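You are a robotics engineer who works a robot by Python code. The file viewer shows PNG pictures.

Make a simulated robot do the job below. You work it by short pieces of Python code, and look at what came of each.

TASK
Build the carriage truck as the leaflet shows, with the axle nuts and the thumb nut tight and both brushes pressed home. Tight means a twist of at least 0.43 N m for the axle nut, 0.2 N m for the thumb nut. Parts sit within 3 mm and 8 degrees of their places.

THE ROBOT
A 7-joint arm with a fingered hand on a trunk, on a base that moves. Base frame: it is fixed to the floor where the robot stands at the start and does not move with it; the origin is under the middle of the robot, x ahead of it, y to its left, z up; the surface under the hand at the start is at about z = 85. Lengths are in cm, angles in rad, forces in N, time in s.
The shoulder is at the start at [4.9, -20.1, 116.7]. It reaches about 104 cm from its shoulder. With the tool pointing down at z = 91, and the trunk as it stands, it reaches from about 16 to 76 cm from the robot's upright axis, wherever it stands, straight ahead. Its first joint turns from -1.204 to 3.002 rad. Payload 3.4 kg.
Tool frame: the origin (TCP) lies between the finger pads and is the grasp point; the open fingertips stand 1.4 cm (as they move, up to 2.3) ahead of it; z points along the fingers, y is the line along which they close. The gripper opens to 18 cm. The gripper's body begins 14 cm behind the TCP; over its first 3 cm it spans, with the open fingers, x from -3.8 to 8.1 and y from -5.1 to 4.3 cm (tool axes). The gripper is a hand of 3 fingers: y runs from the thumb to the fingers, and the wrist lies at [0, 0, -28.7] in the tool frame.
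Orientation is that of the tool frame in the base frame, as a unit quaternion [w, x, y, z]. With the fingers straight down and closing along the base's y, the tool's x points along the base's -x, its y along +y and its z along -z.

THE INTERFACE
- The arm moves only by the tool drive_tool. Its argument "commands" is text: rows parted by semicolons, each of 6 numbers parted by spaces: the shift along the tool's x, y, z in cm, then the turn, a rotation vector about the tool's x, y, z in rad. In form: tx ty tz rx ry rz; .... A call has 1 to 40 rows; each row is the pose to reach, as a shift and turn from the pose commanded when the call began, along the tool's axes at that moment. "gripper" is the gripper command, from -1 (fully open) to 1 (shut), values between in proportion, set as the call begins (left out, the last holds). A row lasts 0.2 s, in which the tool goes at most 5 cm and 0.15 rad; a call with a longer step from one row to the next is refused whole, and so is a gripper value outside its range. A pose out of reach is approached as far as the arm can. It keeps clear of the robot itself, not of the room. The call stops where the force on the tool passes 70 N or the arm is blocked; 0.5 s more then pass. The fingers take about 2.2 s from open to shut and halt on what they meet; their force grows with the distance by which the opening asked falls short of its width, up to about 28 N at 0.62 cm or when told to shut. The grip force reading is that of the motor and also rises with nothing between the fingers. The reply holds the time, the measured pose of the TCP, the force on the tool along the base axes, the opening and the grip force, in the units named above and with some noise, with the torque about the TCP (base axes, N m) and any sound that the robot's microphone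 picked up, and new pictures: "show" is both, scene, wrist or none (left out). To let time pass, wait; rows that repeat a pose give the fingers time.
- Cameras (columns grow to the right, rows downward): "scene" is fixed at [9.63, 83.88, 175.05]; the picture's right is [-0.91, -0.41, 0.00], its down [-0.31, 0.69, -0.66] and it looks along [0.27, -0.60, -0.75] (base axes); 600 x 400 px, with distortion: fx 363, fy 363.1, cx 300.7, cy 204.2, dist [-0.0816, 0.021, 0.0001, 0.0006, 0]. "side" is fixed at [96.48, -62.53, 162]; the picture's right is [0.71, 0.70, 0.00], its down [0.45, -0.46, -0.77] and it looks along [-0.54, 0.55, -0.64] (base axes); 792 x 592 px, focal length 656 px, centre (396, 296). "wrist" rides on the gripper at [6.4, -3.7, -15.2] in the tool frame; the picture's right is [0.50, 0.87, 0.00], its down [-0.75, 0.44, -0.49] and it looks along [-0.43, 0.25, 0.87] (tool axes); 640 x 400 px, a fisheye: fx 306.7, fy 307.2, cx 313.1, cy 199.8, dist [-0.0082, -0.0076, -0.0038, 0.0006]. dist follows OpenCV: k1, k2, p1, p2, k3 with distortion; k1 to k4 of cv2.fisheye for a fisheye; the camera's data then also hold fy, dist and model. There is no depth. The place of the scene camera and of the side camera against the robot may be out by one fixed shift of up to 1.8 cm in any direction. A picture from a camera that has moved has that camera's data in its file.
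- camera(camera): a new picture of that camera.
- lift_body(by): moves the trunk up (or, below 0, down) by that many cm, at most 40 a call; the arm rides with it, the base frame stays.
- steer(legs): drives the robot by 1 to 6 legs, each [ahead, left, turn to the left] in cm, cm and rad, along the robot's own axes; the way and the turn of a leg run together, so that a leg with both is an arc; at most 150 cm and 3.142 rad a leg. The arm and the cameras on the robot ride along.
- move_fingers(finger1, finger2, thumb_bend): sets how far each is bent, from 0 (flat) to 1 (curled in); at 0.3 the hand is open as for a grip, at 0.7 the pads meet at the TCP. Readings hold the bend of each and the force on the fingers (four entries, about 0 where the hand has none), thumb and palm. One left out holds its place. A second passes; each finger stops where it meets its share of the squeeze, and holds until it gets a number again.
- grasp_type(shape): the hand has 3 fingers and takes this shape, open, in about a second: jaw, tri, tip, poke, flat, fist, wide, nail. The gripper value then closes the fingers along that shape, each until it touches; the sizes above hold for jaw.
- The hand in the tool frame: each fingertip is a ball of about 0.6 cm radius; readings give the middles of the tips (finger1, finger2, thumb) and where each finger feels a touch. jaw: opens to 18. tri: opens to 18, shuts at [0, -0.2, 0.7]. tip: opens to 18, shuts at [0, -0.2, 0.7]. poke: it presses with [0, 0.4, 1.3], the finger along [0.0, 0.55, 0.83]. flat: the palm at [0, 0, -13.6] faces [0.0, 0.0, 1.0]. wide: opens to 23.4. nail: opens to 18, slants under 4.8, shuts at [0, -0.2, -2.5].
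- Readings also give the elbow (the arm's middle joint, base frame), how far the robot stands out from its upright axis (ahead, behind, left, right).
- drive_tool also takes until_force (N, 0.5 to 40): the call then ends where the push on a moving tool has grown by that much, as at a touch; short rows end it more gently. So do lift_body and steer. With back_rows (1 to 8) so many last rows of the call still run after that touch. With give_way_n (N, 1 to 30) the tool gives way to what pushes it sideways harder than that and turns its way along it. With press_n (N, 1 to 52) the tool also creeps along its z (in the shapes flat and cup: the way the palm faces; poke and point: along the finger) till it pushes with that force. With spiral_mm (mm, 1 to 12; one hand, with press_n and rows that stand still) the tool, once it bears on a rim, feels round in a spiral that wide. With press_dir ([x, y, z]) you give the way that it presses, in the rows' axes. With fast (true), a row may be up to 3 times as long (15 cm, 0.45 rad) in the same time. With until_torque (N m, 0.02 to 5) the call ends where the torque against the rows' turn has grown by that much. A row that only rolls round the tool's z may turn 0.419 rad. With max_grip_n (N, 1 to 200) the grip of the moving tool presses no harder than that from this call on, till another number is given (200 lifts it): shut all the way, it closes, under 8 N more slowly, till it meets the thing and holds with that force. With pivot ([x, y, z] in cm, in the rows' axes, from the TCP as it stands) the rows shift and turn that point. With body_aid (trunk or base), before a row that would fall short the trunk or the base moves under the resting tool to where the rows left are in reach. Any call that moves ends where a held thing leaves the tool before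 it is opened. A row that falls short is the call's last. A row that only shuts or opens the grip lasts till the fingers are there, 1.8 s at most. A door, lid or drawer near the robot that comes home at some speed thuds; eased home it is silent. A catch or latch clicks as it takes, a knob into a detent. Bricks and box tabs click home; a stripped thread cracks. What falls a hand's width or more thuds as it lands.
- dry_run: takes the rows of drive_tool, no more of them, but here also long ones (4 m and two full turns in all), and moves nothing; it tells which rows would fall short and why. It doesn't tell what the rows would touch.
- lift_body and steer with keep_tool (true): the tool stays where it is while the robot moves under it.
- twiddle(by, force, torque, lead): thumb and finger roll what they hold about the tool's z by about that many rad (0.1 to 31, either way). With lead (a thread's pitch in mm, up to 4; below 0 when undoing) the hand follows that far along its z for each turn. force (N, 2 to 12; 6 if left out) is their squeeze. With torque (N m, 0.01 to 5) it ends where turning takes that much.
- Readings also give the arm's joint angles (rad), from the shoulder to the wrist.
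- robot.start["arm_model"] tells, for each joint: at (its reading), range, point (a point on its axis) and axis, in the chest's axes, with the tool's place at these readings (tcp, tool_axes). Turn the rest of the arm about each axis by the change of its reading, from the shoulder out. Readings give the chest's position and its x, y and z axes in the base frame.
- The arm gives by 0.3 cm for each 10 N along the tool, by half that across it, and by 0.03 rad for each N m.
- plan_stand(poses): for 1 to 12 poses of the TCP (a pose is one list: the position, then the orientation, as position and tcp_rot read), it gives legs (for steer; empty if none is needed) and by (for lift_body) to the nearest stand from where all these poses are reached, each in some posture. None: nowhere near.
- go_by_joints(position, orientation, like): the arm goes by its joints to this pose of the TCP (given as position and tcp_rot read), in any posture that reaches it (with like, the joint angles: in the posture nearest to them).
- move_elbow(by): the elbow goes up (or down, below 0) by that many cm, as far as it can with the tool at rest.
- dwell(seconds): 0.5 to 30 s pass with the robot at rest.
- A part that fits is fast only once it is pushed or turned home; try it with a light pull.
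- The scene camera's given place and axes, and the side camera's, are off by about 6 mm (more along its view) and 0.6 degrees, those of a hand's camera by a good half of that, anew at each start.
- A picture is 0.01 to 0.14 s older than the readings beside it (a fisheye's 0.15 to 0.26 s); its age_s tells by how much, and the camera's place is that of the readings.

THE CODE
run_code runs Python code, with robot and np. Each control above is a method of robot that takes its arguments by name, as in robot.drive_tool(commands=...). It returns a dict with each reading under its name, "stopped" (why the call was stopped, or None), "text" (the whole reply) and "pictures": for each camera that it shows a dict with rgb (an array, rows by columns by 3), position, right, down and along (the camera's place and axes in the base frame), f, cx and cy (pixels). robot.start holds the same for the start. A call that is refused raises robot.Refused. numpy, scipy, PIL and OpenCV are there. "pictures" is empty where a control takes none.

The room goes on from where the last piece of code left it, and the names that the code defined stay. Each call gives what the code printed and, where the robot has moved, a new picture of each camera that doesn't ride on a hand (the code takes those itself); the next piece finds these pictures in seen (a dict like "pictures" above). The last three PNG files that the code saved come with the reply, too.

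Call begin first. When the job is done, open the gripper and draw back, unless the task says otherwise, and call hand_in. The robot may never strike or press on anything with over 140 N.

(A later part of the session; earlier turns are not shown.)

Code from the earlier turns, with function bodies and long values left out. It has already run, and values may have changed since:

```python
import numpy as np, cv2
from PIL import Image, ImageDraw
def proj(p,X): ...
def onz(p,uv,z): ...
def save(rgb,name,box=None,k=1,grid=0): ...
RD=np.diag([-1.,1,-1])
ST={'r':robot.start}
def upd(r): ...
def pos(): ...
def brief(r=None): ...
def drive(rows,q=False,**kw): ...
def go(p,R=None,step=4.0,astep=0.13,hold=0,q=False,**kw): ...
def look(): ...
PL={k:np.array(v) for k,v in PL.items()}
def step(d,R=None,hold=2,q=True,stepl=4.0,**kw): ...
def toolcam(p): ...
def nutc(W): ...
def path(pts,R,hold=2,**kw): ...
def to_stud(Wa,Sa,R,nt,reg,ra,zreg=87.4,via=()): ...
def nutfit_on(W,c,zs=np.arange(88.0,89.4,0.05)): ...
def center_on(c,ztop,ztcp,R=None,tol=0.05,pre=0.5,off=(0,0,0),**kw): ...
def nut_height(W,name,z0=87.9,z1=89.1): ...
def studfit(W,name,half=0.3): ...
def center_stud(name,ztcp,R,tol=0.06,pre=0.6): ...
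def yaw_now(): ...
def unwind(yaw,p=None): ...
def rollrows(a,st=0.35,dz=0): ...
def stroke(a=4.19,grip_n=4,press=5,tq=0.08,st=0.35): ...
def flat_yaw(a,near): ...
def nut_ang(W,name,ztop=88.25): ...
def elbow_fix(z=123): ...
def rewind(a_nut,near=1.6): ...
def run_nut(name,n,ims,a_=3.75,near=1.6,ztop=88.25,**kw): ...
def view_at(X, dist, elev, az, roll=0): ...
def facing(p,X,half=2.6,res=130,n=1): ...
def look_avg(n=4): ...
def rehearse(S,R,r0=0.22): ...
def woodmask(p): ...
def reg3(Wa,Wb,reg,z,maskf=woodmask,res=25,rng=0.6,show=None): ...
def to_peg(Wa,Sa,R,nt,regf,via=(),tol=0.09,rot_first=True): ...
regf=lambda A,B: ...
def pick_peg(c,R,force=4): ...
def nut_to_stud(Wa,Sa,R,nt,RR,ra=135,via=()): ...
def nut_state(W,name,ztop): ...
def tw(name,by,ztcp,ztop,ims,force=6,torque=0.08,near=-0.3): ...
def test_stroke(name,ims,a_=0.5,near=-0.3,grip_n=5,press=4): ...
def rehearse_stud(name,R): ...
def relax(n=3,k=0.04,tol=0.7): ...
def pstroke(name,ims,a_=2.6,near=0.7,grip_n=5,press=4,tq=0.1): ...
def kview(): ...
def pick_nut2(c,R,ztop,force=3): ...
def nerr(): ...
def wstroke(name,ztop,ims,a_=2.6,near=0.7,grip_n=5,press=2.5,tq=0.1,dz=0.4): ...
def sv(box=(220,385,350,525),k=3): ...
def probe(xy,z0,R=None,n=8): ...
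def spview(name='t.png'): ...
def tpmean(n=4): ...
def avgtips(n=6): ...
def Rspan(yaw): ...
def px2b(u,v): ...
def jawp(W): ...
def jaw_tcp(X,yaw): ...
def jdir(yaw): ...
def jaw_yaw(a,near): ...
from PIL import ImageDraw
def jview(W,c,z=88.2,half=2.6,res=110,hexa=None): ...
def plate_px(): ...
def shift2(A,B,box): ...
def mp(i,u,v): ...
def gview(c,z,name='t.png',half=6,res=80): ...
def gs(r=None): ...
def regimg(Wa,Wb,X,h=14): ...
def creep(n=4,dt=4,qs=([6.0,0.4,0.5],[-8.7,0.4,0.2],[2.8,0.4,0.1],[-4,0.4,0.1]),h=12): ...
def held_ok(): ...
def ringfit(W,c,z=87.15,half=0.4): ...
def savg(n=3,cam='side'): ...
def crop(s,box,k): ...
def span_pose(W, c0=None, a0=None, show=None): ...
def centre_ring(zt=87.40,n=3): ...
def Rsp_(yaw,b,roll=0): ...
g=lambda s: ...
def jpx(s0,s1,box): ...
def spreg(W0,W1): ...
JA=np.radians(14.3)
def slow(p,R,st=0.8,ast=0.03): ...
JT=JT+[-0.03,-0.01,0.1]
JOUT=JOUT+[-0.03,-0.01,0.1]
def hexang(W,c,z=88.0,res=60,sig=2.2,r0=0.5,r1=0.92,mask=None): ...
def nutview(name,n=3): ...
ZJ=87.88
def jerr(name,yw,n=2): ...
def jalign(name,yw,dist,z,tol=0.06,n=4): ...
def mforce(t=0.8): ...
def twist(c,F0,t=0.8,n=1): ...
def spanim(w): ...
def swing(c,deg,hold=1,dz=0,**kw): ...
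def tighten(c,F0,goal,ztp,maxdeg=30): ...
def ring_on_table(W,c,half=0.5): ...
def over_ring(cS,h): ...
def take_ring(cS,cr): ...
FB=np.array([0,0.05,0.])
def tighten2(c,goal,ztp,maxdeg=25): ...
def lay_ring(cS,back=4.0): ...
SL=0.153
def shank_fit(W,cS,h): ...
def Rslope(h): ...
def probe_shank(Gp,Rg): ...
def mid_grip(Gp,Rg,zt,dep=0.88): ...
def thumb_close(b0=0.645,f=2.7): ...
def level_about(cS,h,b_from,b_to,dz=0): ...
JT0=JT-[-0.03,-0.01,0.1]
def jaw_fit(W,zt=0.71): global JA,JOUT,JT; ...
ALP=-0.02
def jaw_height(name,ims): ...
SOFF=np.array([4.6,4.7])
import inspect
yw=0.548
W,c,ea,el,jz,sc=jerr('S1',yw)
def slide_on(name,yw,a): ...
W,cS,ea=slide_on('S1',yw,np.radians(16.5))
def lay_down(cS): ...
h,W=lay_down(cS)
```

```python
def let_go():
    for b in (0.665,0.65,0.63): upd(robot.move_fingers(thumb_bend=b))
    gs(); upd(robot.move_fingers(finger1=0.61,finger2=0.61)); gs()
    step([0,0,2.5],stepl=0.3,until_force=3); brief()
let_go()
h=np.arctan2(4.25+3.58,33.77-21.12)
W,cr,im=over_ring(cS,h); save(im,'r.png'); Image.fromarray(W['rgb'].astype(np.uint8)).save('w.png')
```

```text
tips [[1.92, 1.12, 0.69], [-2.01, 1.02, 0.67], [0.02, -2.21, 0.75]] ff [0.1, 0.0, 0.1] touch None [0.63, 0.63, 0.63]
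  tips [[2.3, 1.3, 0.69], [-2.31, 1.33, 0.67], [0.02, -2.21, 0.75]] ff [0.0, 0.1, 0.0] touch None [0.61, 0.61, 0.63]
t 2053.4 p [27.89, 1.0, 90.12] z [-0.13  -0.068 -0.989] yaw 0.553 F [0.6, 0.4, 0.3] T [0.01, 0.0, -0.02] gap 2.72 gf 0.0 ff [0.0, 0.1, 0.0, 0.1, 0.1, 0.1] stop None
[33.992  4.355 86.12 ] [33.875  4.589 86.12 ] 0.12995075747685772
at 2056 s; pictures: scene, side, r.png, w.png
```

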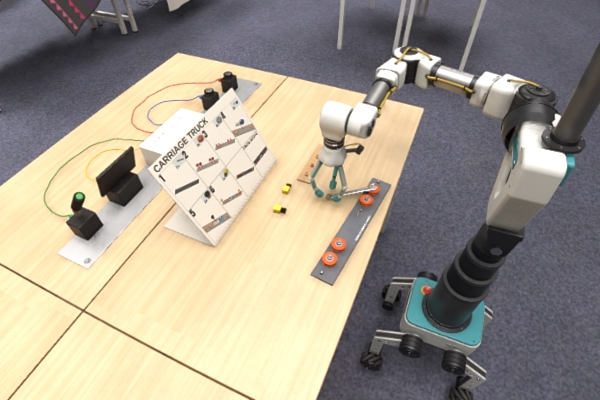

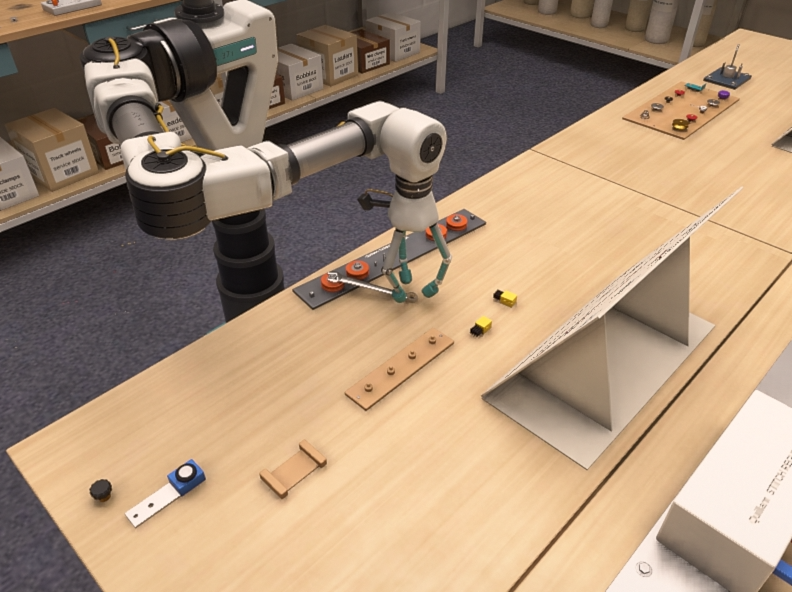

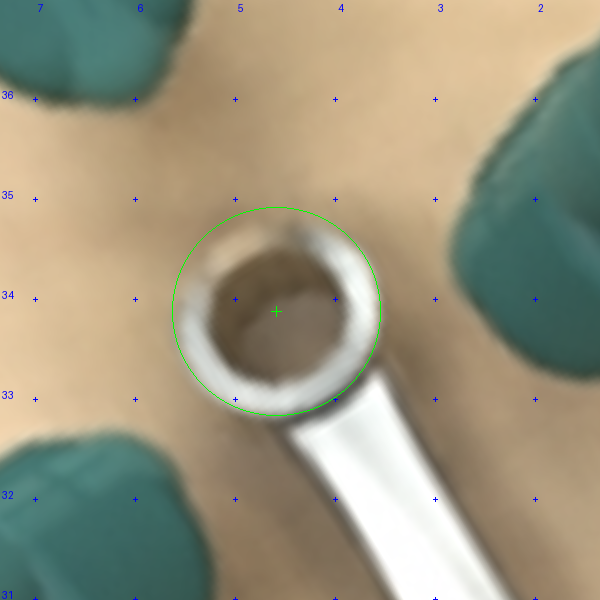

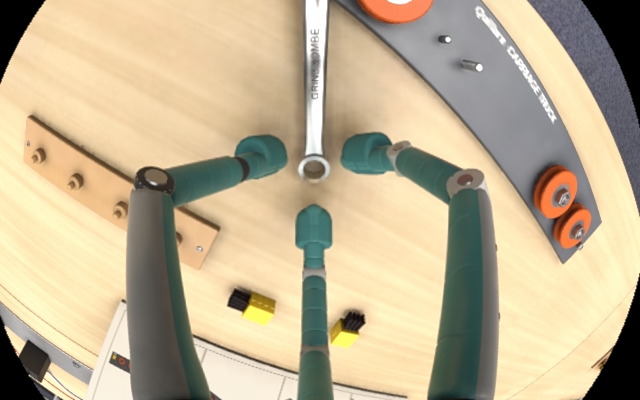

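```python
u=take_ring(cS,cr); print(FB); print(twist(cS,FB)); sv((280,230,460,330),5)
im=crop(savg(),(290,235,450,320),6); save(im,'s.png')
```

```text
ring [33.88  4.59 86.12] 0.13 [ 0.08  0.03 -1.25]
  ring [33.83  4.66 86.12] 0.16 [ 0.08  0.24 -0.57]
  ring [33.89  4.61 86.12] 0.17 [ 0.03  0.02 -0.03]
  tips [[1.24, 0.73, 0.68], [-1.26, 0.82, 0.73], [0.04, -1.49, 0.67]] ff [6.1, 6.6, 5.9] touch [[0.93, 0.55, 0.68], [-0.94, 0.54, 0.66], [-0.04, -1.03, 0.68]] [0.67, 0.66, 0.65]
t 2065.9 p [33.8, 4.73, 88.95] z [ 0.004 -0.006 -1.   ] yaw 0.036 F [-0.3, 0.2, 0.1] T [0.02, -0.03, 0.02] gap 2.0 gf 7.0 ff [6.1, 6.9, 0.0, 0.0, 6.2, 0.0] stop None
  tips [[1.24, 0.73, 0.68], [-1.29, 0.72, 0.7], [0.04, -1.49, 0.67]] ff [6.1, 6.9, 6.2] touch [[0.87, 0.54, 0.71], [-1.02, 0.49, 0.7], [-0.1, -1.02, 0.74]] [0.67, 0.66, 0.65]
[0.   0.05 0.  ]
(np.float64(-0.035669548604651165), np.float64(-0.02), array([-0.01, -0.13, -0.84]))
at 2067 s; pictures: scene, side, s.png
```

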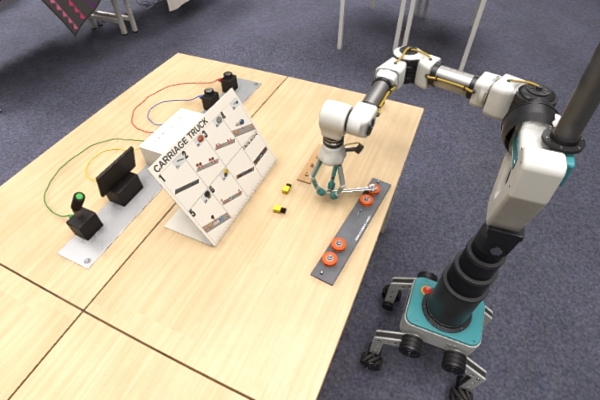

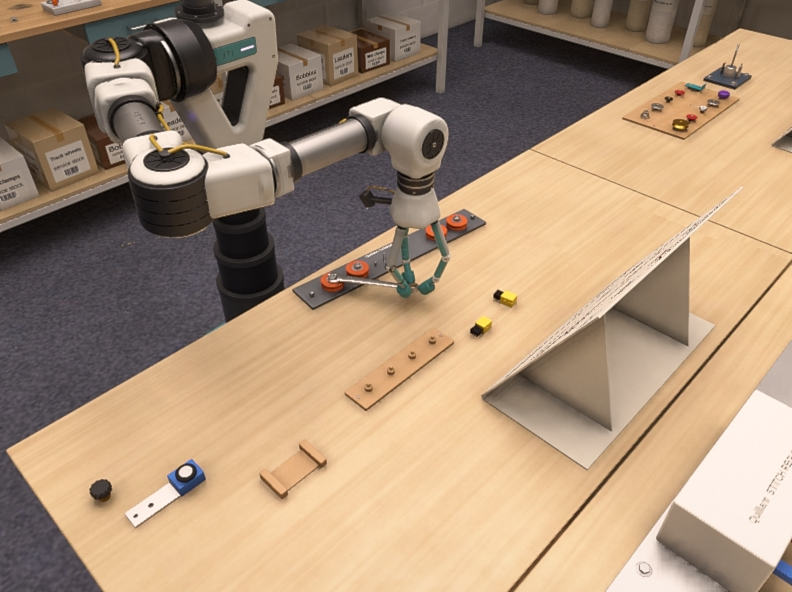

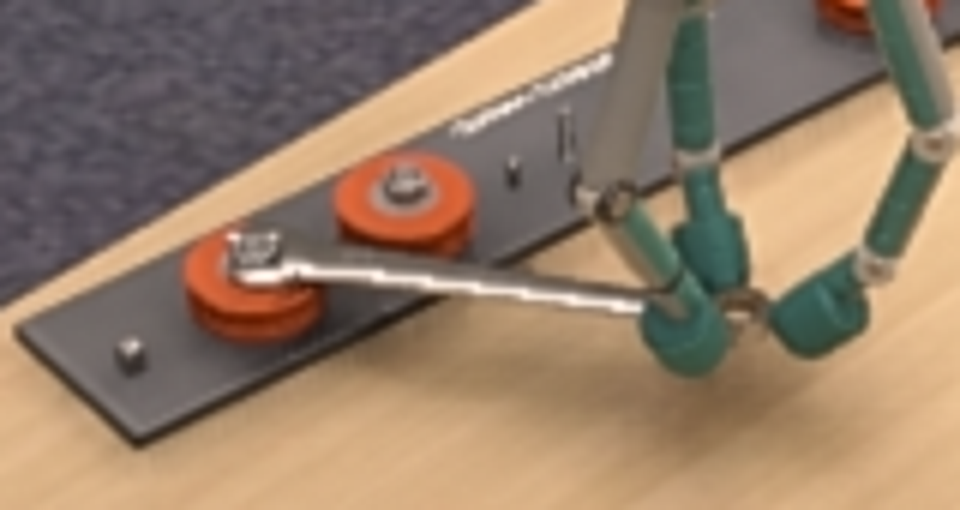

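```python
H=tighten2(cS,0.6,88.65,maxdeg=24)
im=crop(savg(),(290,235,450,320),6); save(im,'s.png')
```

```text
1.4 h 31.1 z 88.88 tau -0.013 Tz 0.0 Fr -0.0 F [ 0.  -0.1 -0.5] ff [6.0, 6.7, 5.9] [0.69, 0.72, 0.63] None None
2.8 h 30.6 z 88.88 tau 0.026 Tz -0.03 Fr 0.4 F [ 0.1  0.5 -0.6] ff [6.0, 6.7, 5.3] [0.72, 0.68, 0.66] None None
4.2 h 28.9 z 88.78 tau 0.077 Tz -0.02 Fr -1.1 F [-1.2  0.  -0.8] ff [6.6, 6.1, 5.9] [0.64, 0.64, 0.59] None None
5.6 h 27.7 z 88.66 tau 0.136 Tz 0.0 Fr 0.8 F [ 0.3  1.1 -0.5] ff [6.6, 7.3, 5.5] [0.74, 0.67, 0.55] None None
7.0 h 26.5 z 88.75 tau 0.162 Tz -0.01 Fr 0.4 F [-0.1  1.2 -1. ] ff [6.4, 7.5, 5.2] [0.65, 0.74, 0.62] None None
8.4 h 25.3 z 88.66 tau 0.261 Tz 0.03 Fr 1.1 F [ 0.3  1.8 -0.4] ff [6.6, 7.6, 4.7] [0.73, 0.68, 0.61] None None
9.8 h 23.7 z 88.51 tau 0.234 Tz -0.0 Fr 1.9 F [ 1.   2.2 -0.3] ff [6.0, 7.6, 4.5] [0.74, 0.7, 0.63] None None
11.2 h 22.3 z 88.53 tau 0.346 Tz 0.0 Fr 1.0 F [ 0.   2.5 -0.7] ff [6.5, 7.6, 4.5] [0.69, 0.73, 0.61] None None
12.1 h 21.1 z 88.5 tau 0.33 Tz 0.01 Fr 1.5 F [ 0.6  2.5 -0.7] ff [6.7, 7.7, 4.1] [0.7, 0.69, 0.63] None None
13.0 h 20.4 z 88.79 tau 0.343 Tz 0.01 Fr 0.6 F [-0.3  2.2 -0.5] ff [6.9, 7.5, 4.2] [0.73, 0.73, 0.6] None None
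13.9 h 19.0 z 88.63 tau 0.395 Tz 0.0 Fr 1.4 F [ 0.5  2.9 -0.7] ff [6.7, 7.5, 3.6] [0.64, 0.63, 0.7] None None
14.8 h 18.4 z 88.83 tau 0.424 Tz 0.0 Fr -0.3 F [-1.2  2.5 -1. ] ff [7.2, 6.9, 4.6] [0.68, 0.69, 0.74] None None
15.7 h 17.8 z 88.65 tau 0.429 Tz -0.01 Fr -0.9 F [-1.8  2.5 -0.6] ff [7.3, 6.6, 4.4] [0.81, 0.71, 0.69] None None
16.6 h 16.7 z 88.59 tau 0.473 Tz 0.0 Fr 0.5 F [-0.5  3.1 -0.8] ff [7.1, 7.0, 4.1] [0.76, 0.72, 0.62] None None
17.5 h 15.8 z 88.7 tau 0.502 Tz 0.01 Fr 0.2 F [-0.7  3.2 -0.5] ff [7.3, 7.1, 3.9] [0.77, 0.75, 0.55] None None
18.4 h 15.7 z 88.71 tau 0.491 Tz -0.01 Fr 1.5 F [ 0.5  3.6 -0.7] ff [7.0, 7.1, 3.3] [0.72, 0.67, 0.59] None None
19.3 h 13.9 z 88.71 tau 0.537 Tz -0.01 Fr 0.6 F [-0.4  3.6 -0.4] ff [7.6, 7.2, 3.6] [0.68, 0.61, 0.64] None None
20.2 h 13.2 z 88.73 tau 0.622 Tz 0.01 Fr 0.2 F [-0.7  4.  -0.6] ff [7.5, 7.1, 3.1] [0.79, 0.74, 0.65] None None
21.1 h 13.3 z 88.69 tau 0.614 Tz 0.01 Fr 0.3 F [-0.6  4.  -0.3] ff [7.5, 6.9, 3.6] [0.77, 0.73, 0.6] None None
at 2113 s; pictures: scene, side, s.png
```

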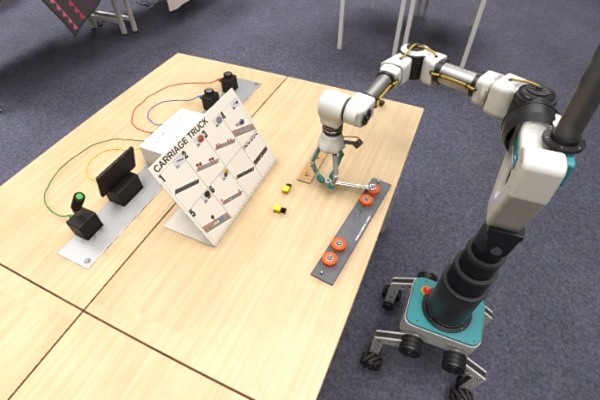

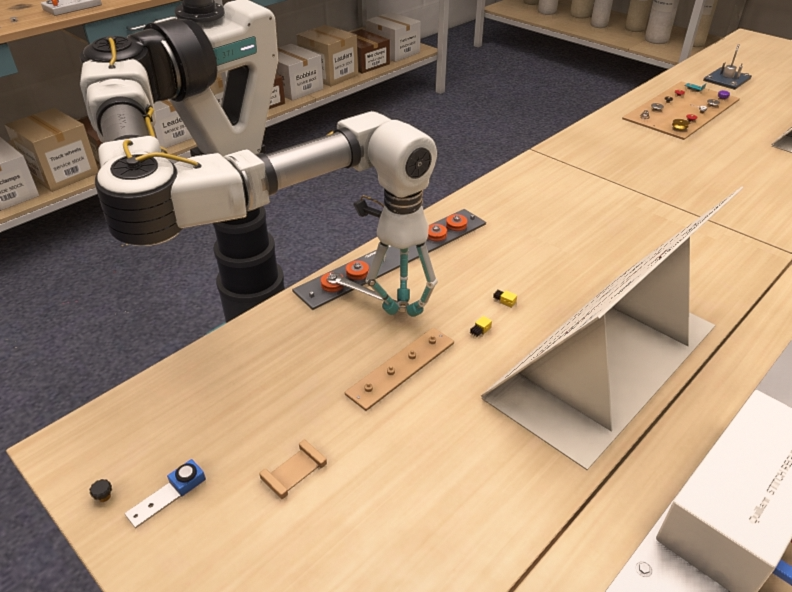

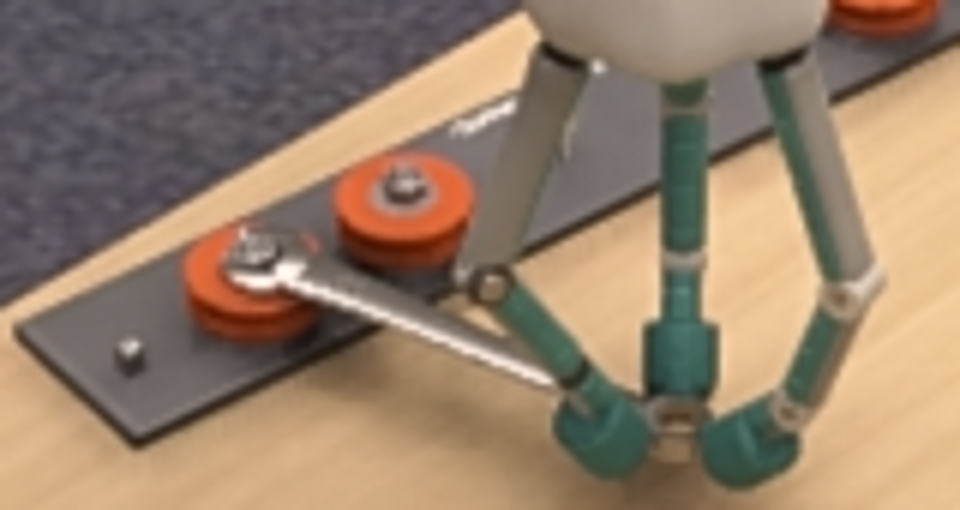

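```python
TQ={'S2':0.59,'S1':0.61}
def after_tight(cS):
    h=lay_ring(cS); print('h',np.degrees(h))
    Rg=Rslope(h); Gp=np.array([cS[0]+7.9*np.cos(h),cS[1]+7.9*np.sin(h),86.73])
    go(Gp+Rg@np.array([0,0,-3.6]),Rg,hold=2,q=True,step=1.5)
    Gp,h,im=shank_fit(look_avg(3),cS,h); save(im,'sh.png')
    Image.fromarray(look()['rgb'].astype(np.uint8)).save('w.png')
    return Gp,h
Gp,h=after_tight(cS)
```

```text
after easing (np.float64(0.14406447860465116), np.float64(0.08), array([0.42, 0.56, 0.26]))
t 2120.7 p [35.53, 0.52, 86.47] z [ 0.001 -0.008 -1.   ] yaw -0.263 F [-0.2, 0.6, 1.2] T [-0.09, 0.04, 0.03] gap 1.98 gf 7.6 ff [2.9, 6.6, 0.0, 0.0, 8.8, 0.0] stop stopped in row 20: the force on the tool changed by as much as was asked; the commanded pose now lies on the row's line, as far along as the tool got
h 15.95045187236747
  shank off 0.25 da -2.0 [28.67 -1.19 86.73]
at 2125 s; pictures: scene, side, sh.png, w.png
```

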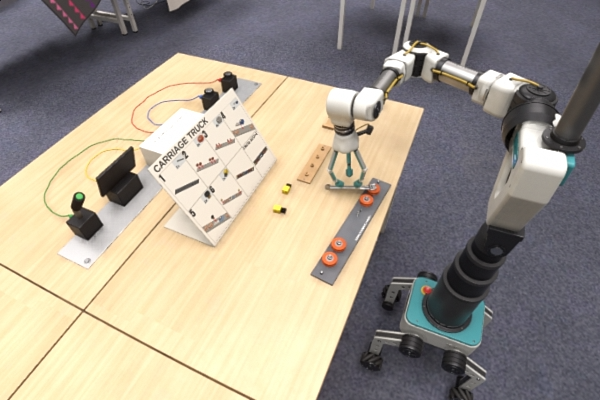

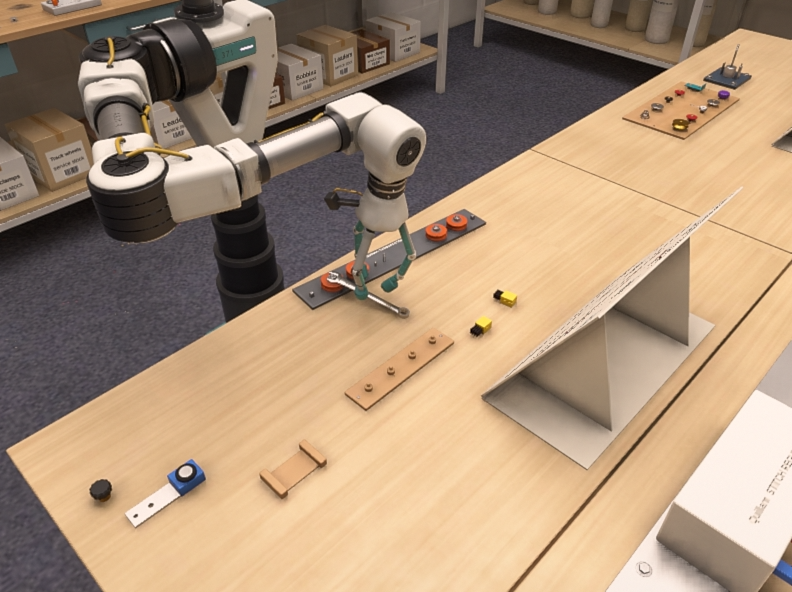

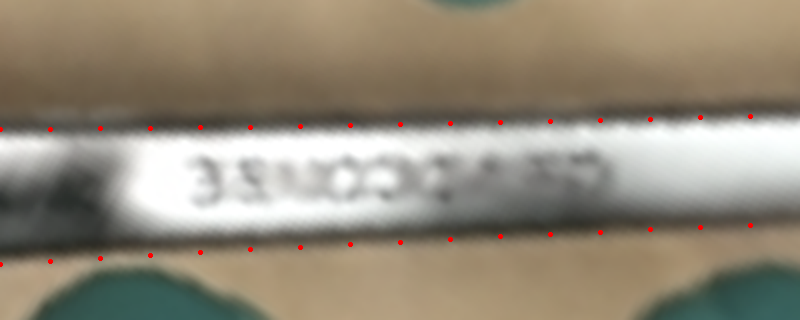

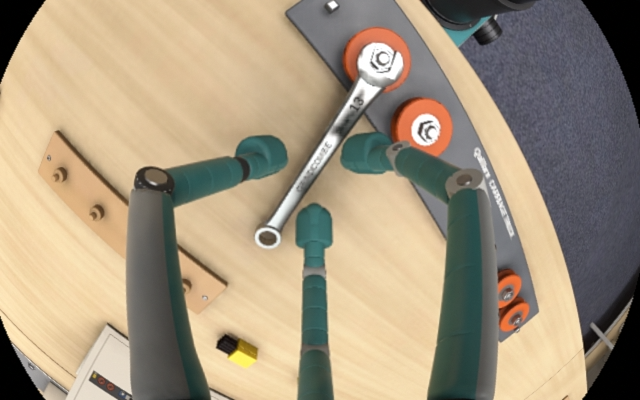

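```python
Rg=Rslope(h); zt=probe_shank(Gp,Rg); print(zt)
```

```text
[0.5, 0.25, 0.9] [0.1, 0.9, 0.1] [None, [-1.1, 0.32, 1.48], None]
   [0.38, 0.1, 1.12] [0.2, 0.9, 0.0] [None, [-1.13, 0.26, 1.5], None]
   [0.38, -0.3, 0.84] [0.5, 0.1, 0.0] [[0.99, 0.21, 1.35], None, None]
  TCP at touch (tool z from mid-plane) -1.72 touch z 1.44
-1.7209832194023402
at 2132 s; pictures: scene, side
```

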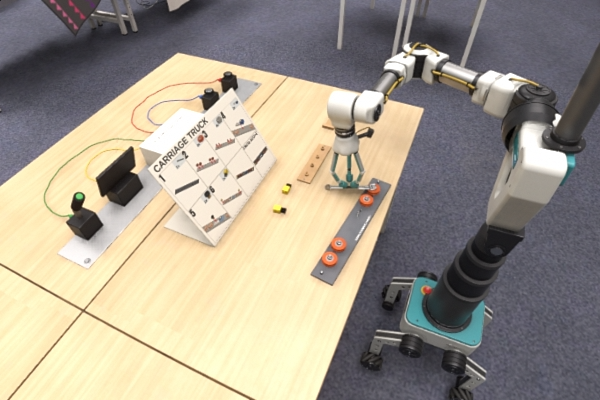

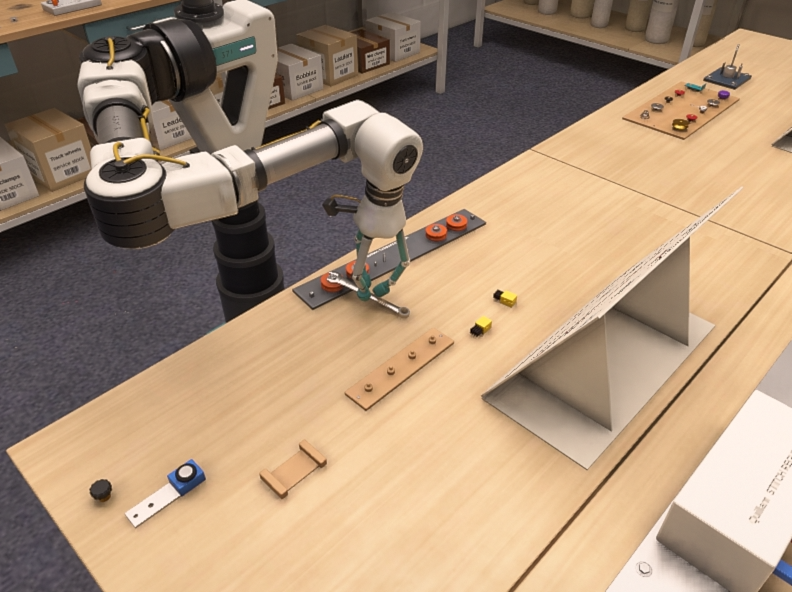

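```python
pg=mid_grip(Gp,Rg,zt); b=thumb_close(); gs(); print(mforce())
W=look_avg(2); Image.fromarray(W['rgb'].astype(np.uint8)).save('w.png')
```

```text
err [ 0.04 -0.04  1.08]
  err [0.16 0.09 0.13]
  err [ 0.03 -0.11  0.1 ]
  err [0.05 0.01 0.01]
0.674  tips [[1.9, 1.09, 0.67], [-2.05, 1.0, 0.73], [0.06, -1.45, 0.79]] ff [0.1, 1.2, 1.5] touch [None, [-1.99, 0.49, 0.88], [-0.05, -0.85, 0.82]] [0.63, 0.63, 0.68]
0.679  tips [[1.9, 1.09, 0.67], [-2.03, 1.1, 0.7], [-0.01, -1.26, 0.67]] ff [0.0, 1.1, 1.4] touch [None, [-2.01, 0.58, 0.67], [0.03, -0.87, 0.7]] [0.63, 0.63, 0.67]
0.684  tips [[1.9, 1.21, 0.7], [-1.92, 1.27, 0.76], [0.02, -1.11, 0.83]] ff [0.5, 1.6, 2.9] touch [[1.85, 0.65, 0.72], [-1.88, 0.79, 0.71], [0.03, -0.66, 0.79]] [0.63, 0.63, 0.68]
  tips [[1.9, 1.21, 0.7], [-1.92, 1.27, 0.76], [0.02, -1.11, 0.83]] ff [0.5, 1.6, 2.9] touch [[1.85, 0.65, 0.72], [-1.88, 0.79, 0.71], [0.03, -0.66, 0.79]] [0.63, 0.63, 0.68]
(array([ 0.9 , -0.52,  0.31]), array([ 0.02, -0.06, -0.01]))
at 2147 s; pictures: scene, side, w.png
```

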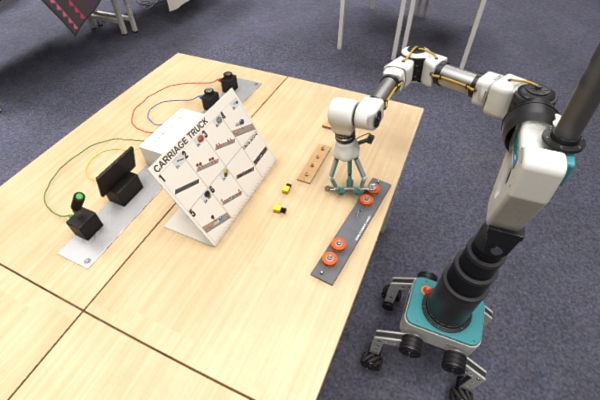

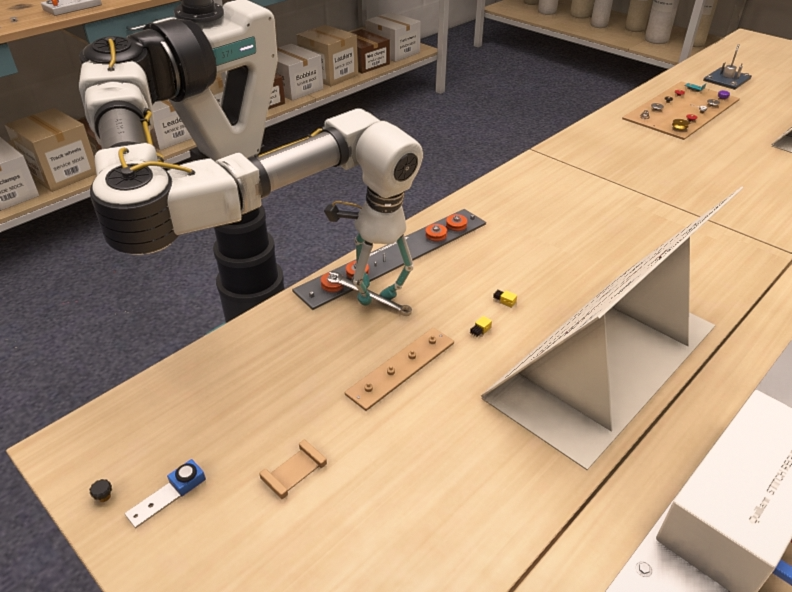

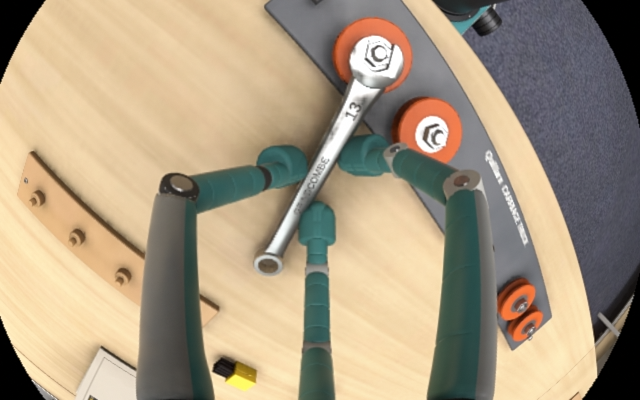

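```python
JTs,JAs=JT.copy(),JA
jaw_fit(W,0.72); print(JT,JT0)
dang=(JT[1]-JTs[1])/8.0; print(np.degrees(dang))
# tool z points down: a turn about tool z by +dang takes tool x toward tool y
r=drive([np.r_[0,0,0,0,0,dang*0.8*f] for f in (0.25,0.5,0.75,1,1,1)],q=True); gs(); print(mforce())
W=look_avg(2); jaw_fit(W,0.72); print(JT); Image.fromarray(W['rgb'].astype(np.uint8)).save('w.png')
```

```text
jaw fit 0.02 -0.4 th 2.0 JA 17.2 0.201
[ 7.946 -0.643  0.72 ] [ 7.966 -0.243  0.712]
-1.5756339366097654
  tips [[1.9, 1.21, 0.7], [-1.92, 1.27, 0.76], [0.02, -1.11, 0.83]] ff [0.8, 1.3, 3.0] touch [[1.88, 0.63, 0.73], [-1.87, 0.82, 0.85], [0.03, -0.6, 0.87]] [0.63, 0.63, 0.68]
(array([ 0.33, -0.55,  0.7 ]), array([ 0.  , -0.01,  0.01]))
  jaw fit 0.0 -0.3 th 3.0 JA 16.4 0.209
[ 7.966 -0.543  0.72 ]
at 2149 s; pictures: scene, side, w.png
```

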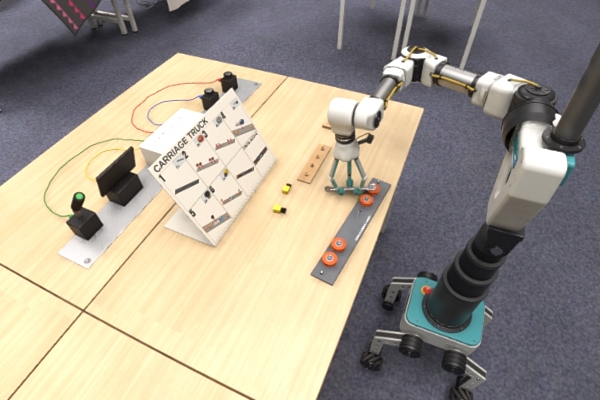

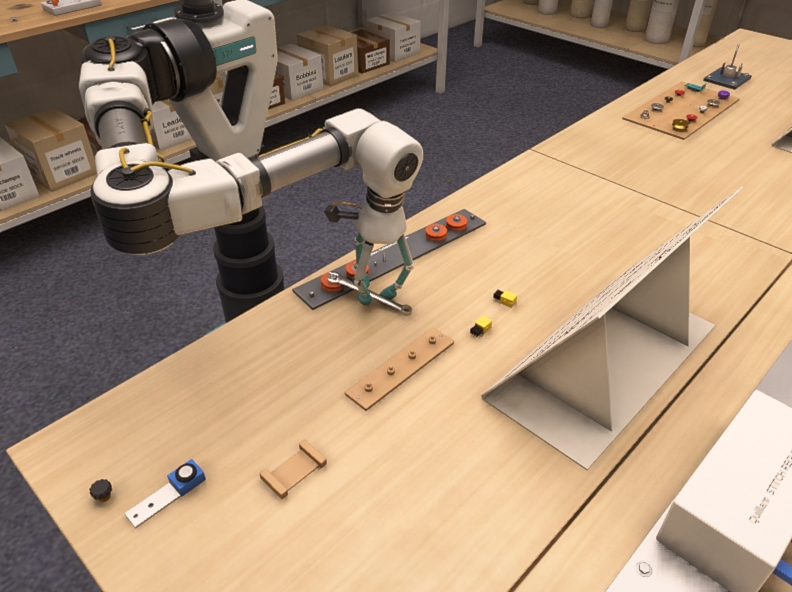

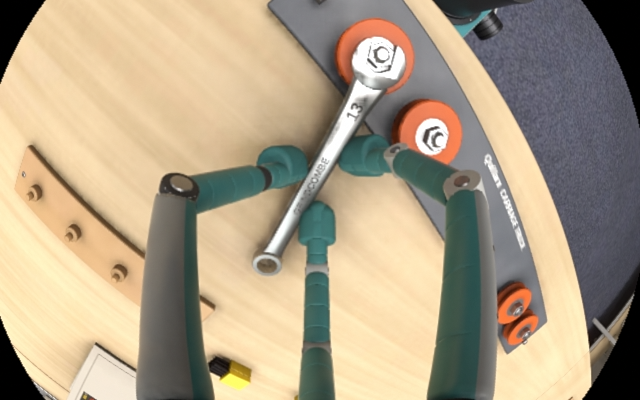

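```python
r=drive([np.r_[0,-0.1*f,0,0,0,-0.017*f] for f in (0.25,0.5,0.75,1,1,1)],q=True); gs(); print(mforce())
ff=ST['r']['finger forces']
if ff[4]<2.8: upd(robot.move_fingers(thumb_bend=0.688)); gs()
r=level_about(cS,h,SL,0); gs(); print(mforce())
W=look_avg(2); jaw_fit(W,0.72); print(JT,jawp(W)); Image.fromarray(W['rgb'].astype(np.uint8)).save('w.png')
```

```text
tips [[1.93, 1.35, 0.73], [-1.92, 1.27, 0.76], [0.01, -1.09, 0.77]] ff [1.3, 1.2, 2.1] touch [[1.88, 0.65, 0.73], [-1.83, 0.8, 0.86], [-0.01, -0.64, 0.81]] [0.63, 0.63, 0.68]
(array([-0.49,  0.09,  0.12]), array([-0.02,  0.01,  0.01]))
  tips [[1.86, 1.17, 0.6], [-1.97, 1.25, 0.73], [0.01, -1.09, 0.77]] ff [2.8, 1.0, 3.6] touch [[1.95, 0.71, 0.72], [-1.96, 0.67, 0.61], [-0.05, -0.69, 0.72]] [0.63, 0.63, 0.68]
t 2155.3 p [28.51, -1.04, 88.8] z [-0.005  0.009 -1.   ] yaw 0.273 F [-0.7, 0.6, -0.6] T [0.01, 0.0, -0.02] gap 1.48 gf 3.4 ff [2.5, 1.1, 0.0, 0.0, 3.3, 0.0] stop None
  tips [[1.86, 1.17, 0.6], [-1.91, 1.18, 0.73], [0.01, -1.09, 0.77]] ff [2.5, 1.1, 3.3] touch [[1.97, 0.65, 0.65], [-2.03, 0.71, 0.65], [0.05, -0.76, 0.73]] [0.63, 0.63, 0.68]
(array([-0.15,  0.52, -0.62]), array([ 0.01, -0.01,  0.01]))
  jaw fit -0.02 -0.18 th 1.0 JA 15.6 0.248
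[ 7.986 -0.423  0.72 ] [20.902 -3.573 88.132]
at 2156 s; pictures: scene, side, w.png
```

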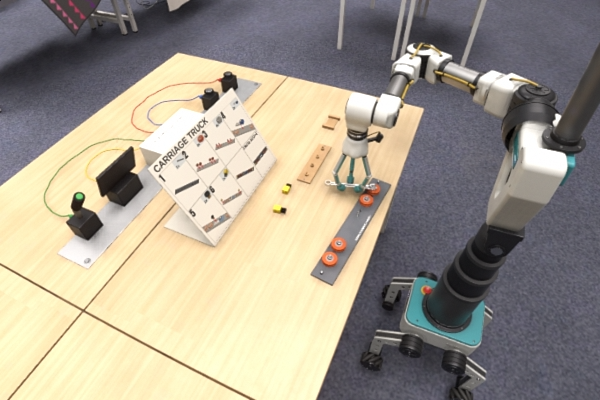

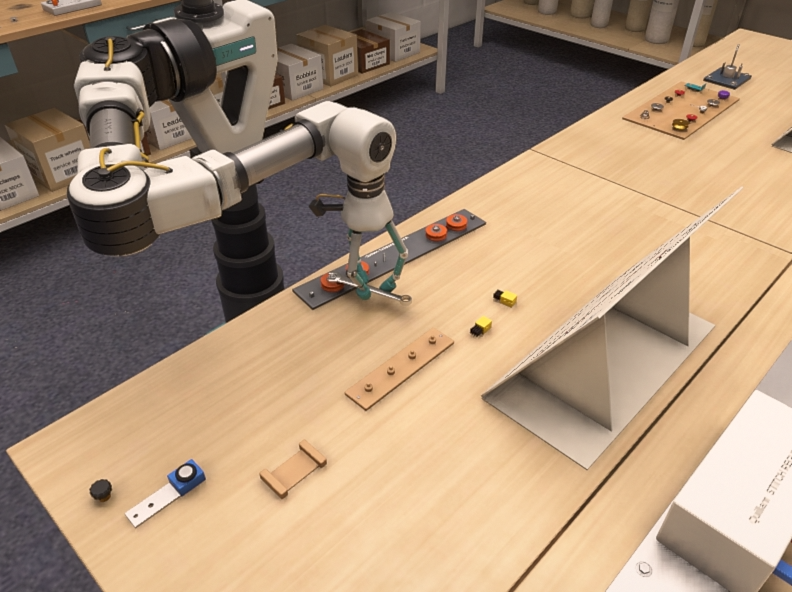

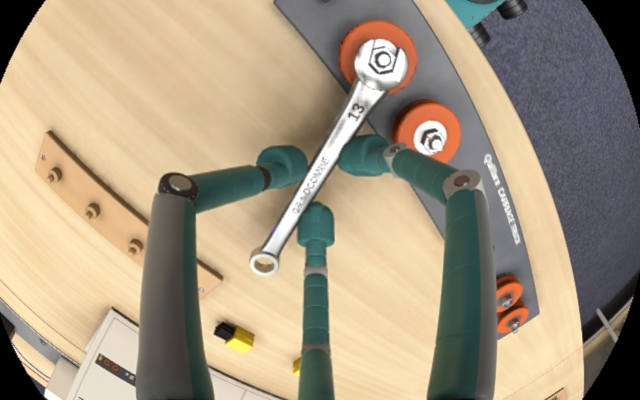

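```python
r=step(-jdir(yaw_now())*2.4,stepl=0.1,until_force=3,q=False); gs()
if held_ok():
    r=step([0,0,0.7],stepl=0.1,q=False); gs()
W=look_avg(3); jaw_fit(W,0.7); print(JT,jawp(W)); Image.fromarray(W['rgb'].astype(np.uint8)).save('w.png')
nutview('S1')
```

```text
t 2161.5 p [30.65, 0.29, 88.72] z [-0.003  0.01  -1.   ] yaw 0.277 F [-0.4, -0.2, -0.6] T [-0.01, 0.01, 0.0] gap 1.47 gf 3.4 ff [1.7, 1.6, 0.0, 0.0, 3.4, 0.1] stop None
  tips [[1.86, 1.17, 0.6], [-1.98, 1.35, 0.77], [0.01, -1.09, 0.77]] ff [1.7, 1.6, 3.4] touch [[1.88, 0.63, 0.72], [-1.87, 0.79, 0.71], [-0.03, -0.71, 0.68]] [0.63, 0.63, 0.68]
t 2163.4 p [30.6, 0.3, 89.48] z [-0.003  0.01  -1.   ] yaw 0.275 F [-0.1, 0.5, -0.4] T [0.01, 0.01, 0.02] gap 1.42 gf 3.1 ff [1.7, 1.6, 0.1, 0.0, 3.5, 0.0] stop None
  tips [[1.86, 1.17, 0.6], [-1.98, 1.35, 0.77], [0.01, -1.09, 0.77]] ff [1.7, 1.6, 3.5] touch [[1.91, 0.62, 0.66], [-1.88, 0.82, 0.73], [-0.03, -0.71, 0.7]] [0.63, 0.63, 0.68]
  jaw fit 0.04 -0.4 th 3.0 JA 17.2 0.239
[ 7.926 -0.643  0.7  ] [23.159 -2.449 88.768]
S1 stud [21.07 -3.58] 0.26 hex [21.06 -3.53] 1.0 0.31 grad [1.67 0.55] jaw [23.16 -2.45 88.77]
at 2163 s; pictures: scene, side, w.png
```

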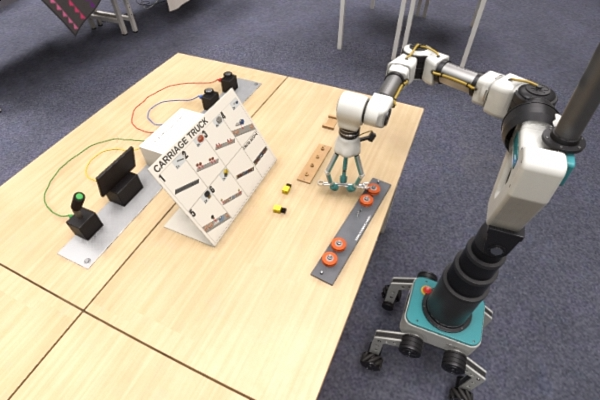

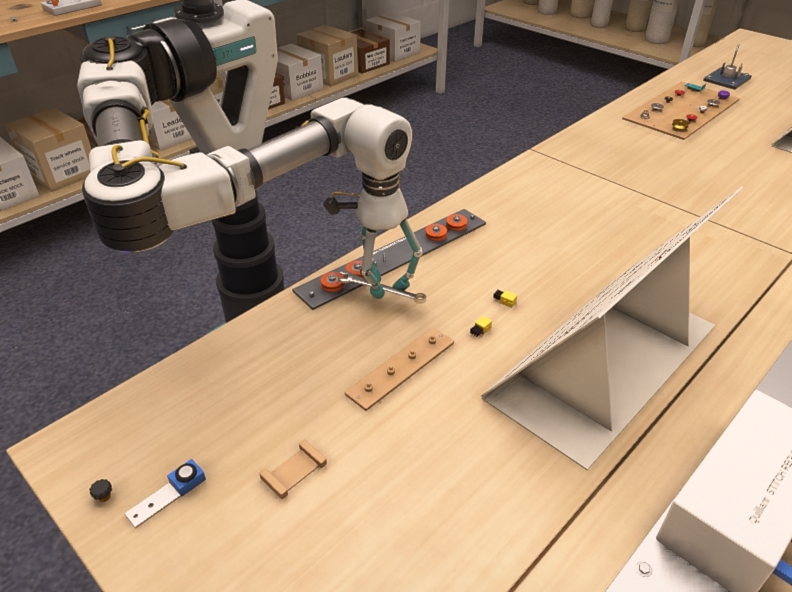

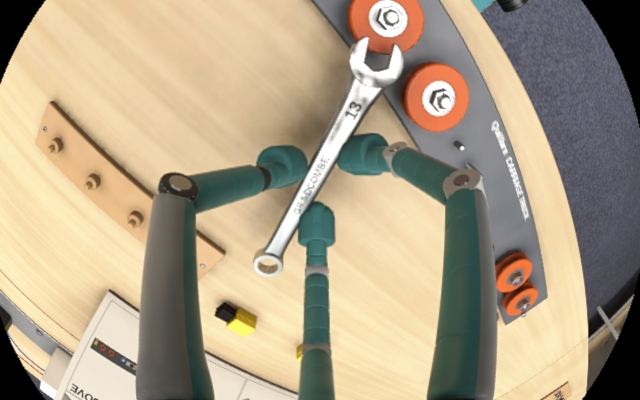

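```python
src=inspect.getsource(jaw_fit).replace("np.arange(-3,3.01,0.5)","np.arange(-3,6.01,0.5)").replace("for dy in np.arange(-0.4,0.41,0.02)","for dy in np.arange(-0.7,0.31,0.02)").replace("H=2.4","H=2.8").replace("JA=JA0-dy/8.0","JA=JA0+0.5*(th-dy/8.0)")
exec(src)
jaw_fit(W,0.7); print(JT)
slow(pos()+[3.0,1.0,0],Rspan(0.275),st=0.5)
yw=jaw_yaw(np.radians(58),0.2); print(yw)
X=np.array([PL['S3'][0],PL['S3'][1],88.75])-jdir(yw)*2.6; print(X,jaw_tcp(X,yw))
slow(jaw_tcp(X+[1.0,0,0],yw),Rspan(yw),st=0.7)
slow(jaw_tcp(X,yw),Rspan(yw),st=0.3)
W=look_avg(3); jaw_fit(W,0.7); print(JT); Image.fromarray(W['rgb'].astype(np.uint8)).save('w.png')
nutview('S3'); nutview('S3'); ims=[]; jaw_height('S3',ims); save(ims[0],'s.png')
```

```text
jaw fit 0.02 -0.46 th 4.5 JA 18.2 0.269
[ 7.946 -0.703  0.7  ]
t 2165.3 p [33.81, 1.17, 89.33] z [ 0.002  0.016 -1.   ] yaw 0.273 F [0.2, 0.1, -1.0] T [0.0, -0.04, 0.02] gap 1.42 gf 3.6 ff [1.7, 1.5, 0.2, 0.1, 3.3, 0.1] stop None
  tips [[1.86, 1.17, 0.6], [-1.98, 1.35, 0.77], [0.01, -1.09, 0.77]] ff [1.7, 1.5, 3.3] touch [[1.91, 0.6, 0.67], [-1.92, 0.8, 0.71], [0.01, -0.64, 0.72]] [0.63, 0.63, 0.68]
0.17109019935335046
[26.273 23.371 88.75 ] [33.985 25.402 89.464]
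t 2172.9 p [34.84, 25.42, 89.52] z [-0.006  0.02  -1.   ] yaw 0.178 F [0.4, -0.5, -0.1] T [-0.01, -0.02, -0.01] gap 1.42 gf 3.5 ff [1.7, 1.6, 0.1, 0.0, 3.4, 0.0] stop None
  tips [[1.86, 1.17, 0.6], [-1.98, 1.35, 0.77], [0.01, -1.09, 0.77]] ff [1.7, 1.6, 3.4] touch [[1.92, 0.61, 0.68], [-1.94, 0.81, 0.66], [-0.05, -0.66, 0.77]] [0.63, 0.63, 0.68]
t 2173.9 p [34.07, 25.38, 89.68] z [-0.008  0.021 -1.   ] yaw 0.17 F [0.1, 0.8, -0.9] T [-0.01, -0.02, 0.03] gap 1.42 gf 3.1 ff [1.9, 1.7, 0.0, 0.1, 3.5, 0.1] stop None
  tips [[1.86, 1.17, 0.6], [-1.98, 1.35, 0.77], [0.01, -1.09, 0.77]] ff [1.9, 1.7, 3.5] touch [[1.89, 0.6, 0.74], [-1.92, 0.82, 0.68], [-0.05, -0.76, 0.7]] [0.63, 0.63, 0.68]
  jaw fit 0.04 -0.48 th 5.0 JA 18.5 0.253
[ 7.926 -0.723  0.7  ]
S3 stud [24.14 22.01] 0.25 hex [24.09 21.93] 49.0 0.4 grad [57.24  0.6 ] jaw [26.31 23.37 88.97]
S3 stud [24.14 22.01] 0.26 hex [24.09 21.95] 49.0 0.42 grad [57.42  0.58] jaw [26.31 23.37 88.97]
at 2174 s; pictures: scene, side, w.png, s.png
```

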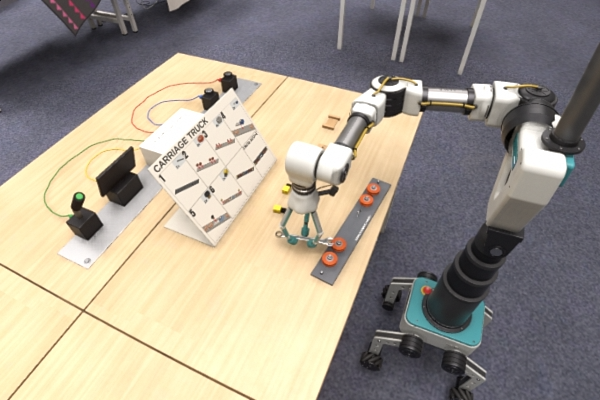

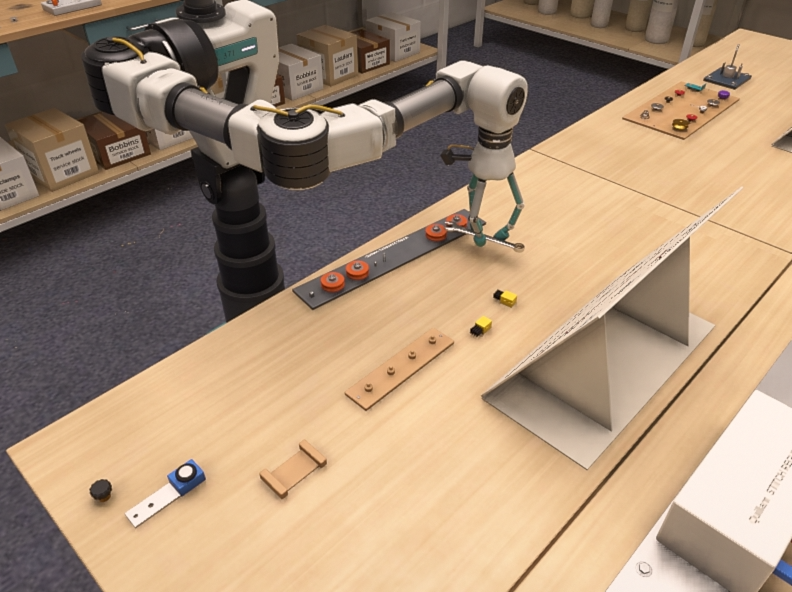

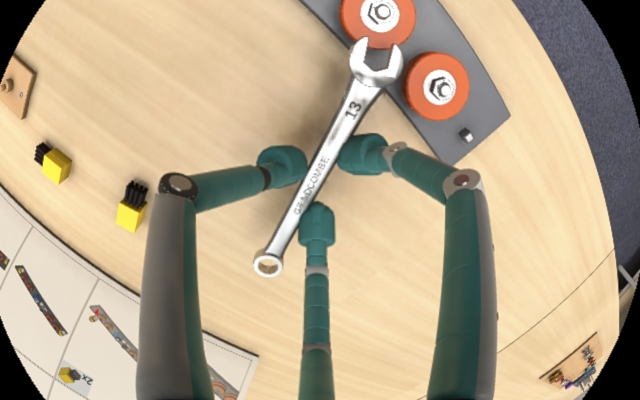

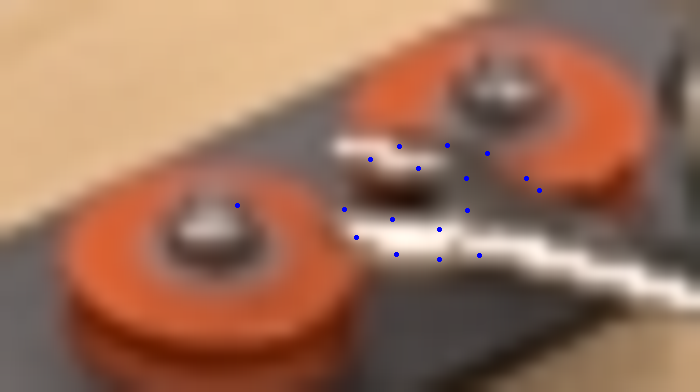

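```python
T=toolcam(W)
def ring_tool(W,px):
    T=toolcam(W); out=[]
    for z in (0.0,0.2,0.4,0.6):
        P=onz(T,px,-z); P=RD@np.array(P).reshape(3); out.append((z,P.round(2),np.linalg.norm(P[:2]-JT[:2]).round(2)))
    return out
print(ring_tool(W,(268,265)))
Js=JT.copy(); JT=np.array([8.07,-0.42,0.63]); print(ring_tool(W,(262,258))); JT=Js
save(crop(W,(240,235,300,295),10),'a.png')
s=savg(); im=crop(s,(420,205,540,265),8); d=ImageDraw.Draw(im)
for q in [np.r_[24.14,22.01,88.7],np.r_[24.14,22.01,88.3]]+[W['TP']+W['TR']@o for o in JOUT]:
    u_,v_=(proj(s,q)[0]+SOFF-(420,205)+0.5)*8; d.ellipse([u_-2,v_-2,u_+2,v_+2],fill=(0,0,255))
for t in np.arange(0,6.28,0.4):
    for cc,z,r_ in (((24.14,22.01),87.4,2.2),):
        u_,v_=(proj(s,np.r_[cc[0]+r_*np.cos(t),cc[1]+r_*np.sin(t),z])[0]+SOFF-(420,205)+0.5)*8; d.ellipse([u_-2,v_-2,u_+2,v_+2],fill=(0,255,0))
rp=ring_tool(W,(268,265))[1][1]
for t in np.arange(0,6.28,0.6):
    u_,v_=(proj(s,W['TP']+W['TR']@(rp+[1.04*np.cos(t),1.04*np.sin(t),0]))[0]+SOFF-(420,205)+0.5)*8; d.ellipse([u_-2,v_-2,u_+2,v_+2],fill=(255,0,0))
save(im,'s.png')
```

```text
[(0.0, array([-7.02,  0.38,  0.  ]), np.float64(14.98)), (0.2, array([-7.19,  0.43,  0.2 ]), np.float64(15.16)), (0.4, array([-7.36,  0.49,  0.4 ]), np.float64(15.34)), (0.6, array([-7.53,  0.54,  0.6 ]), np.float64(15.51))]
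[(0.0, array([-6.65, -0.24,  0.  ]), np.float64(14.72)), (0.2, array([-6.82, -0.2 ,  0.2 ]), np.float64(14.89)), (0.4, array([-6.99, -0.15,  0.4 ]), np.float64(15.06)), (0.6, array([-7.16, -0.1 ,  0.6 ]), np.float64(15.23))]
at 2174 s; pictures: a.png, s.png
```

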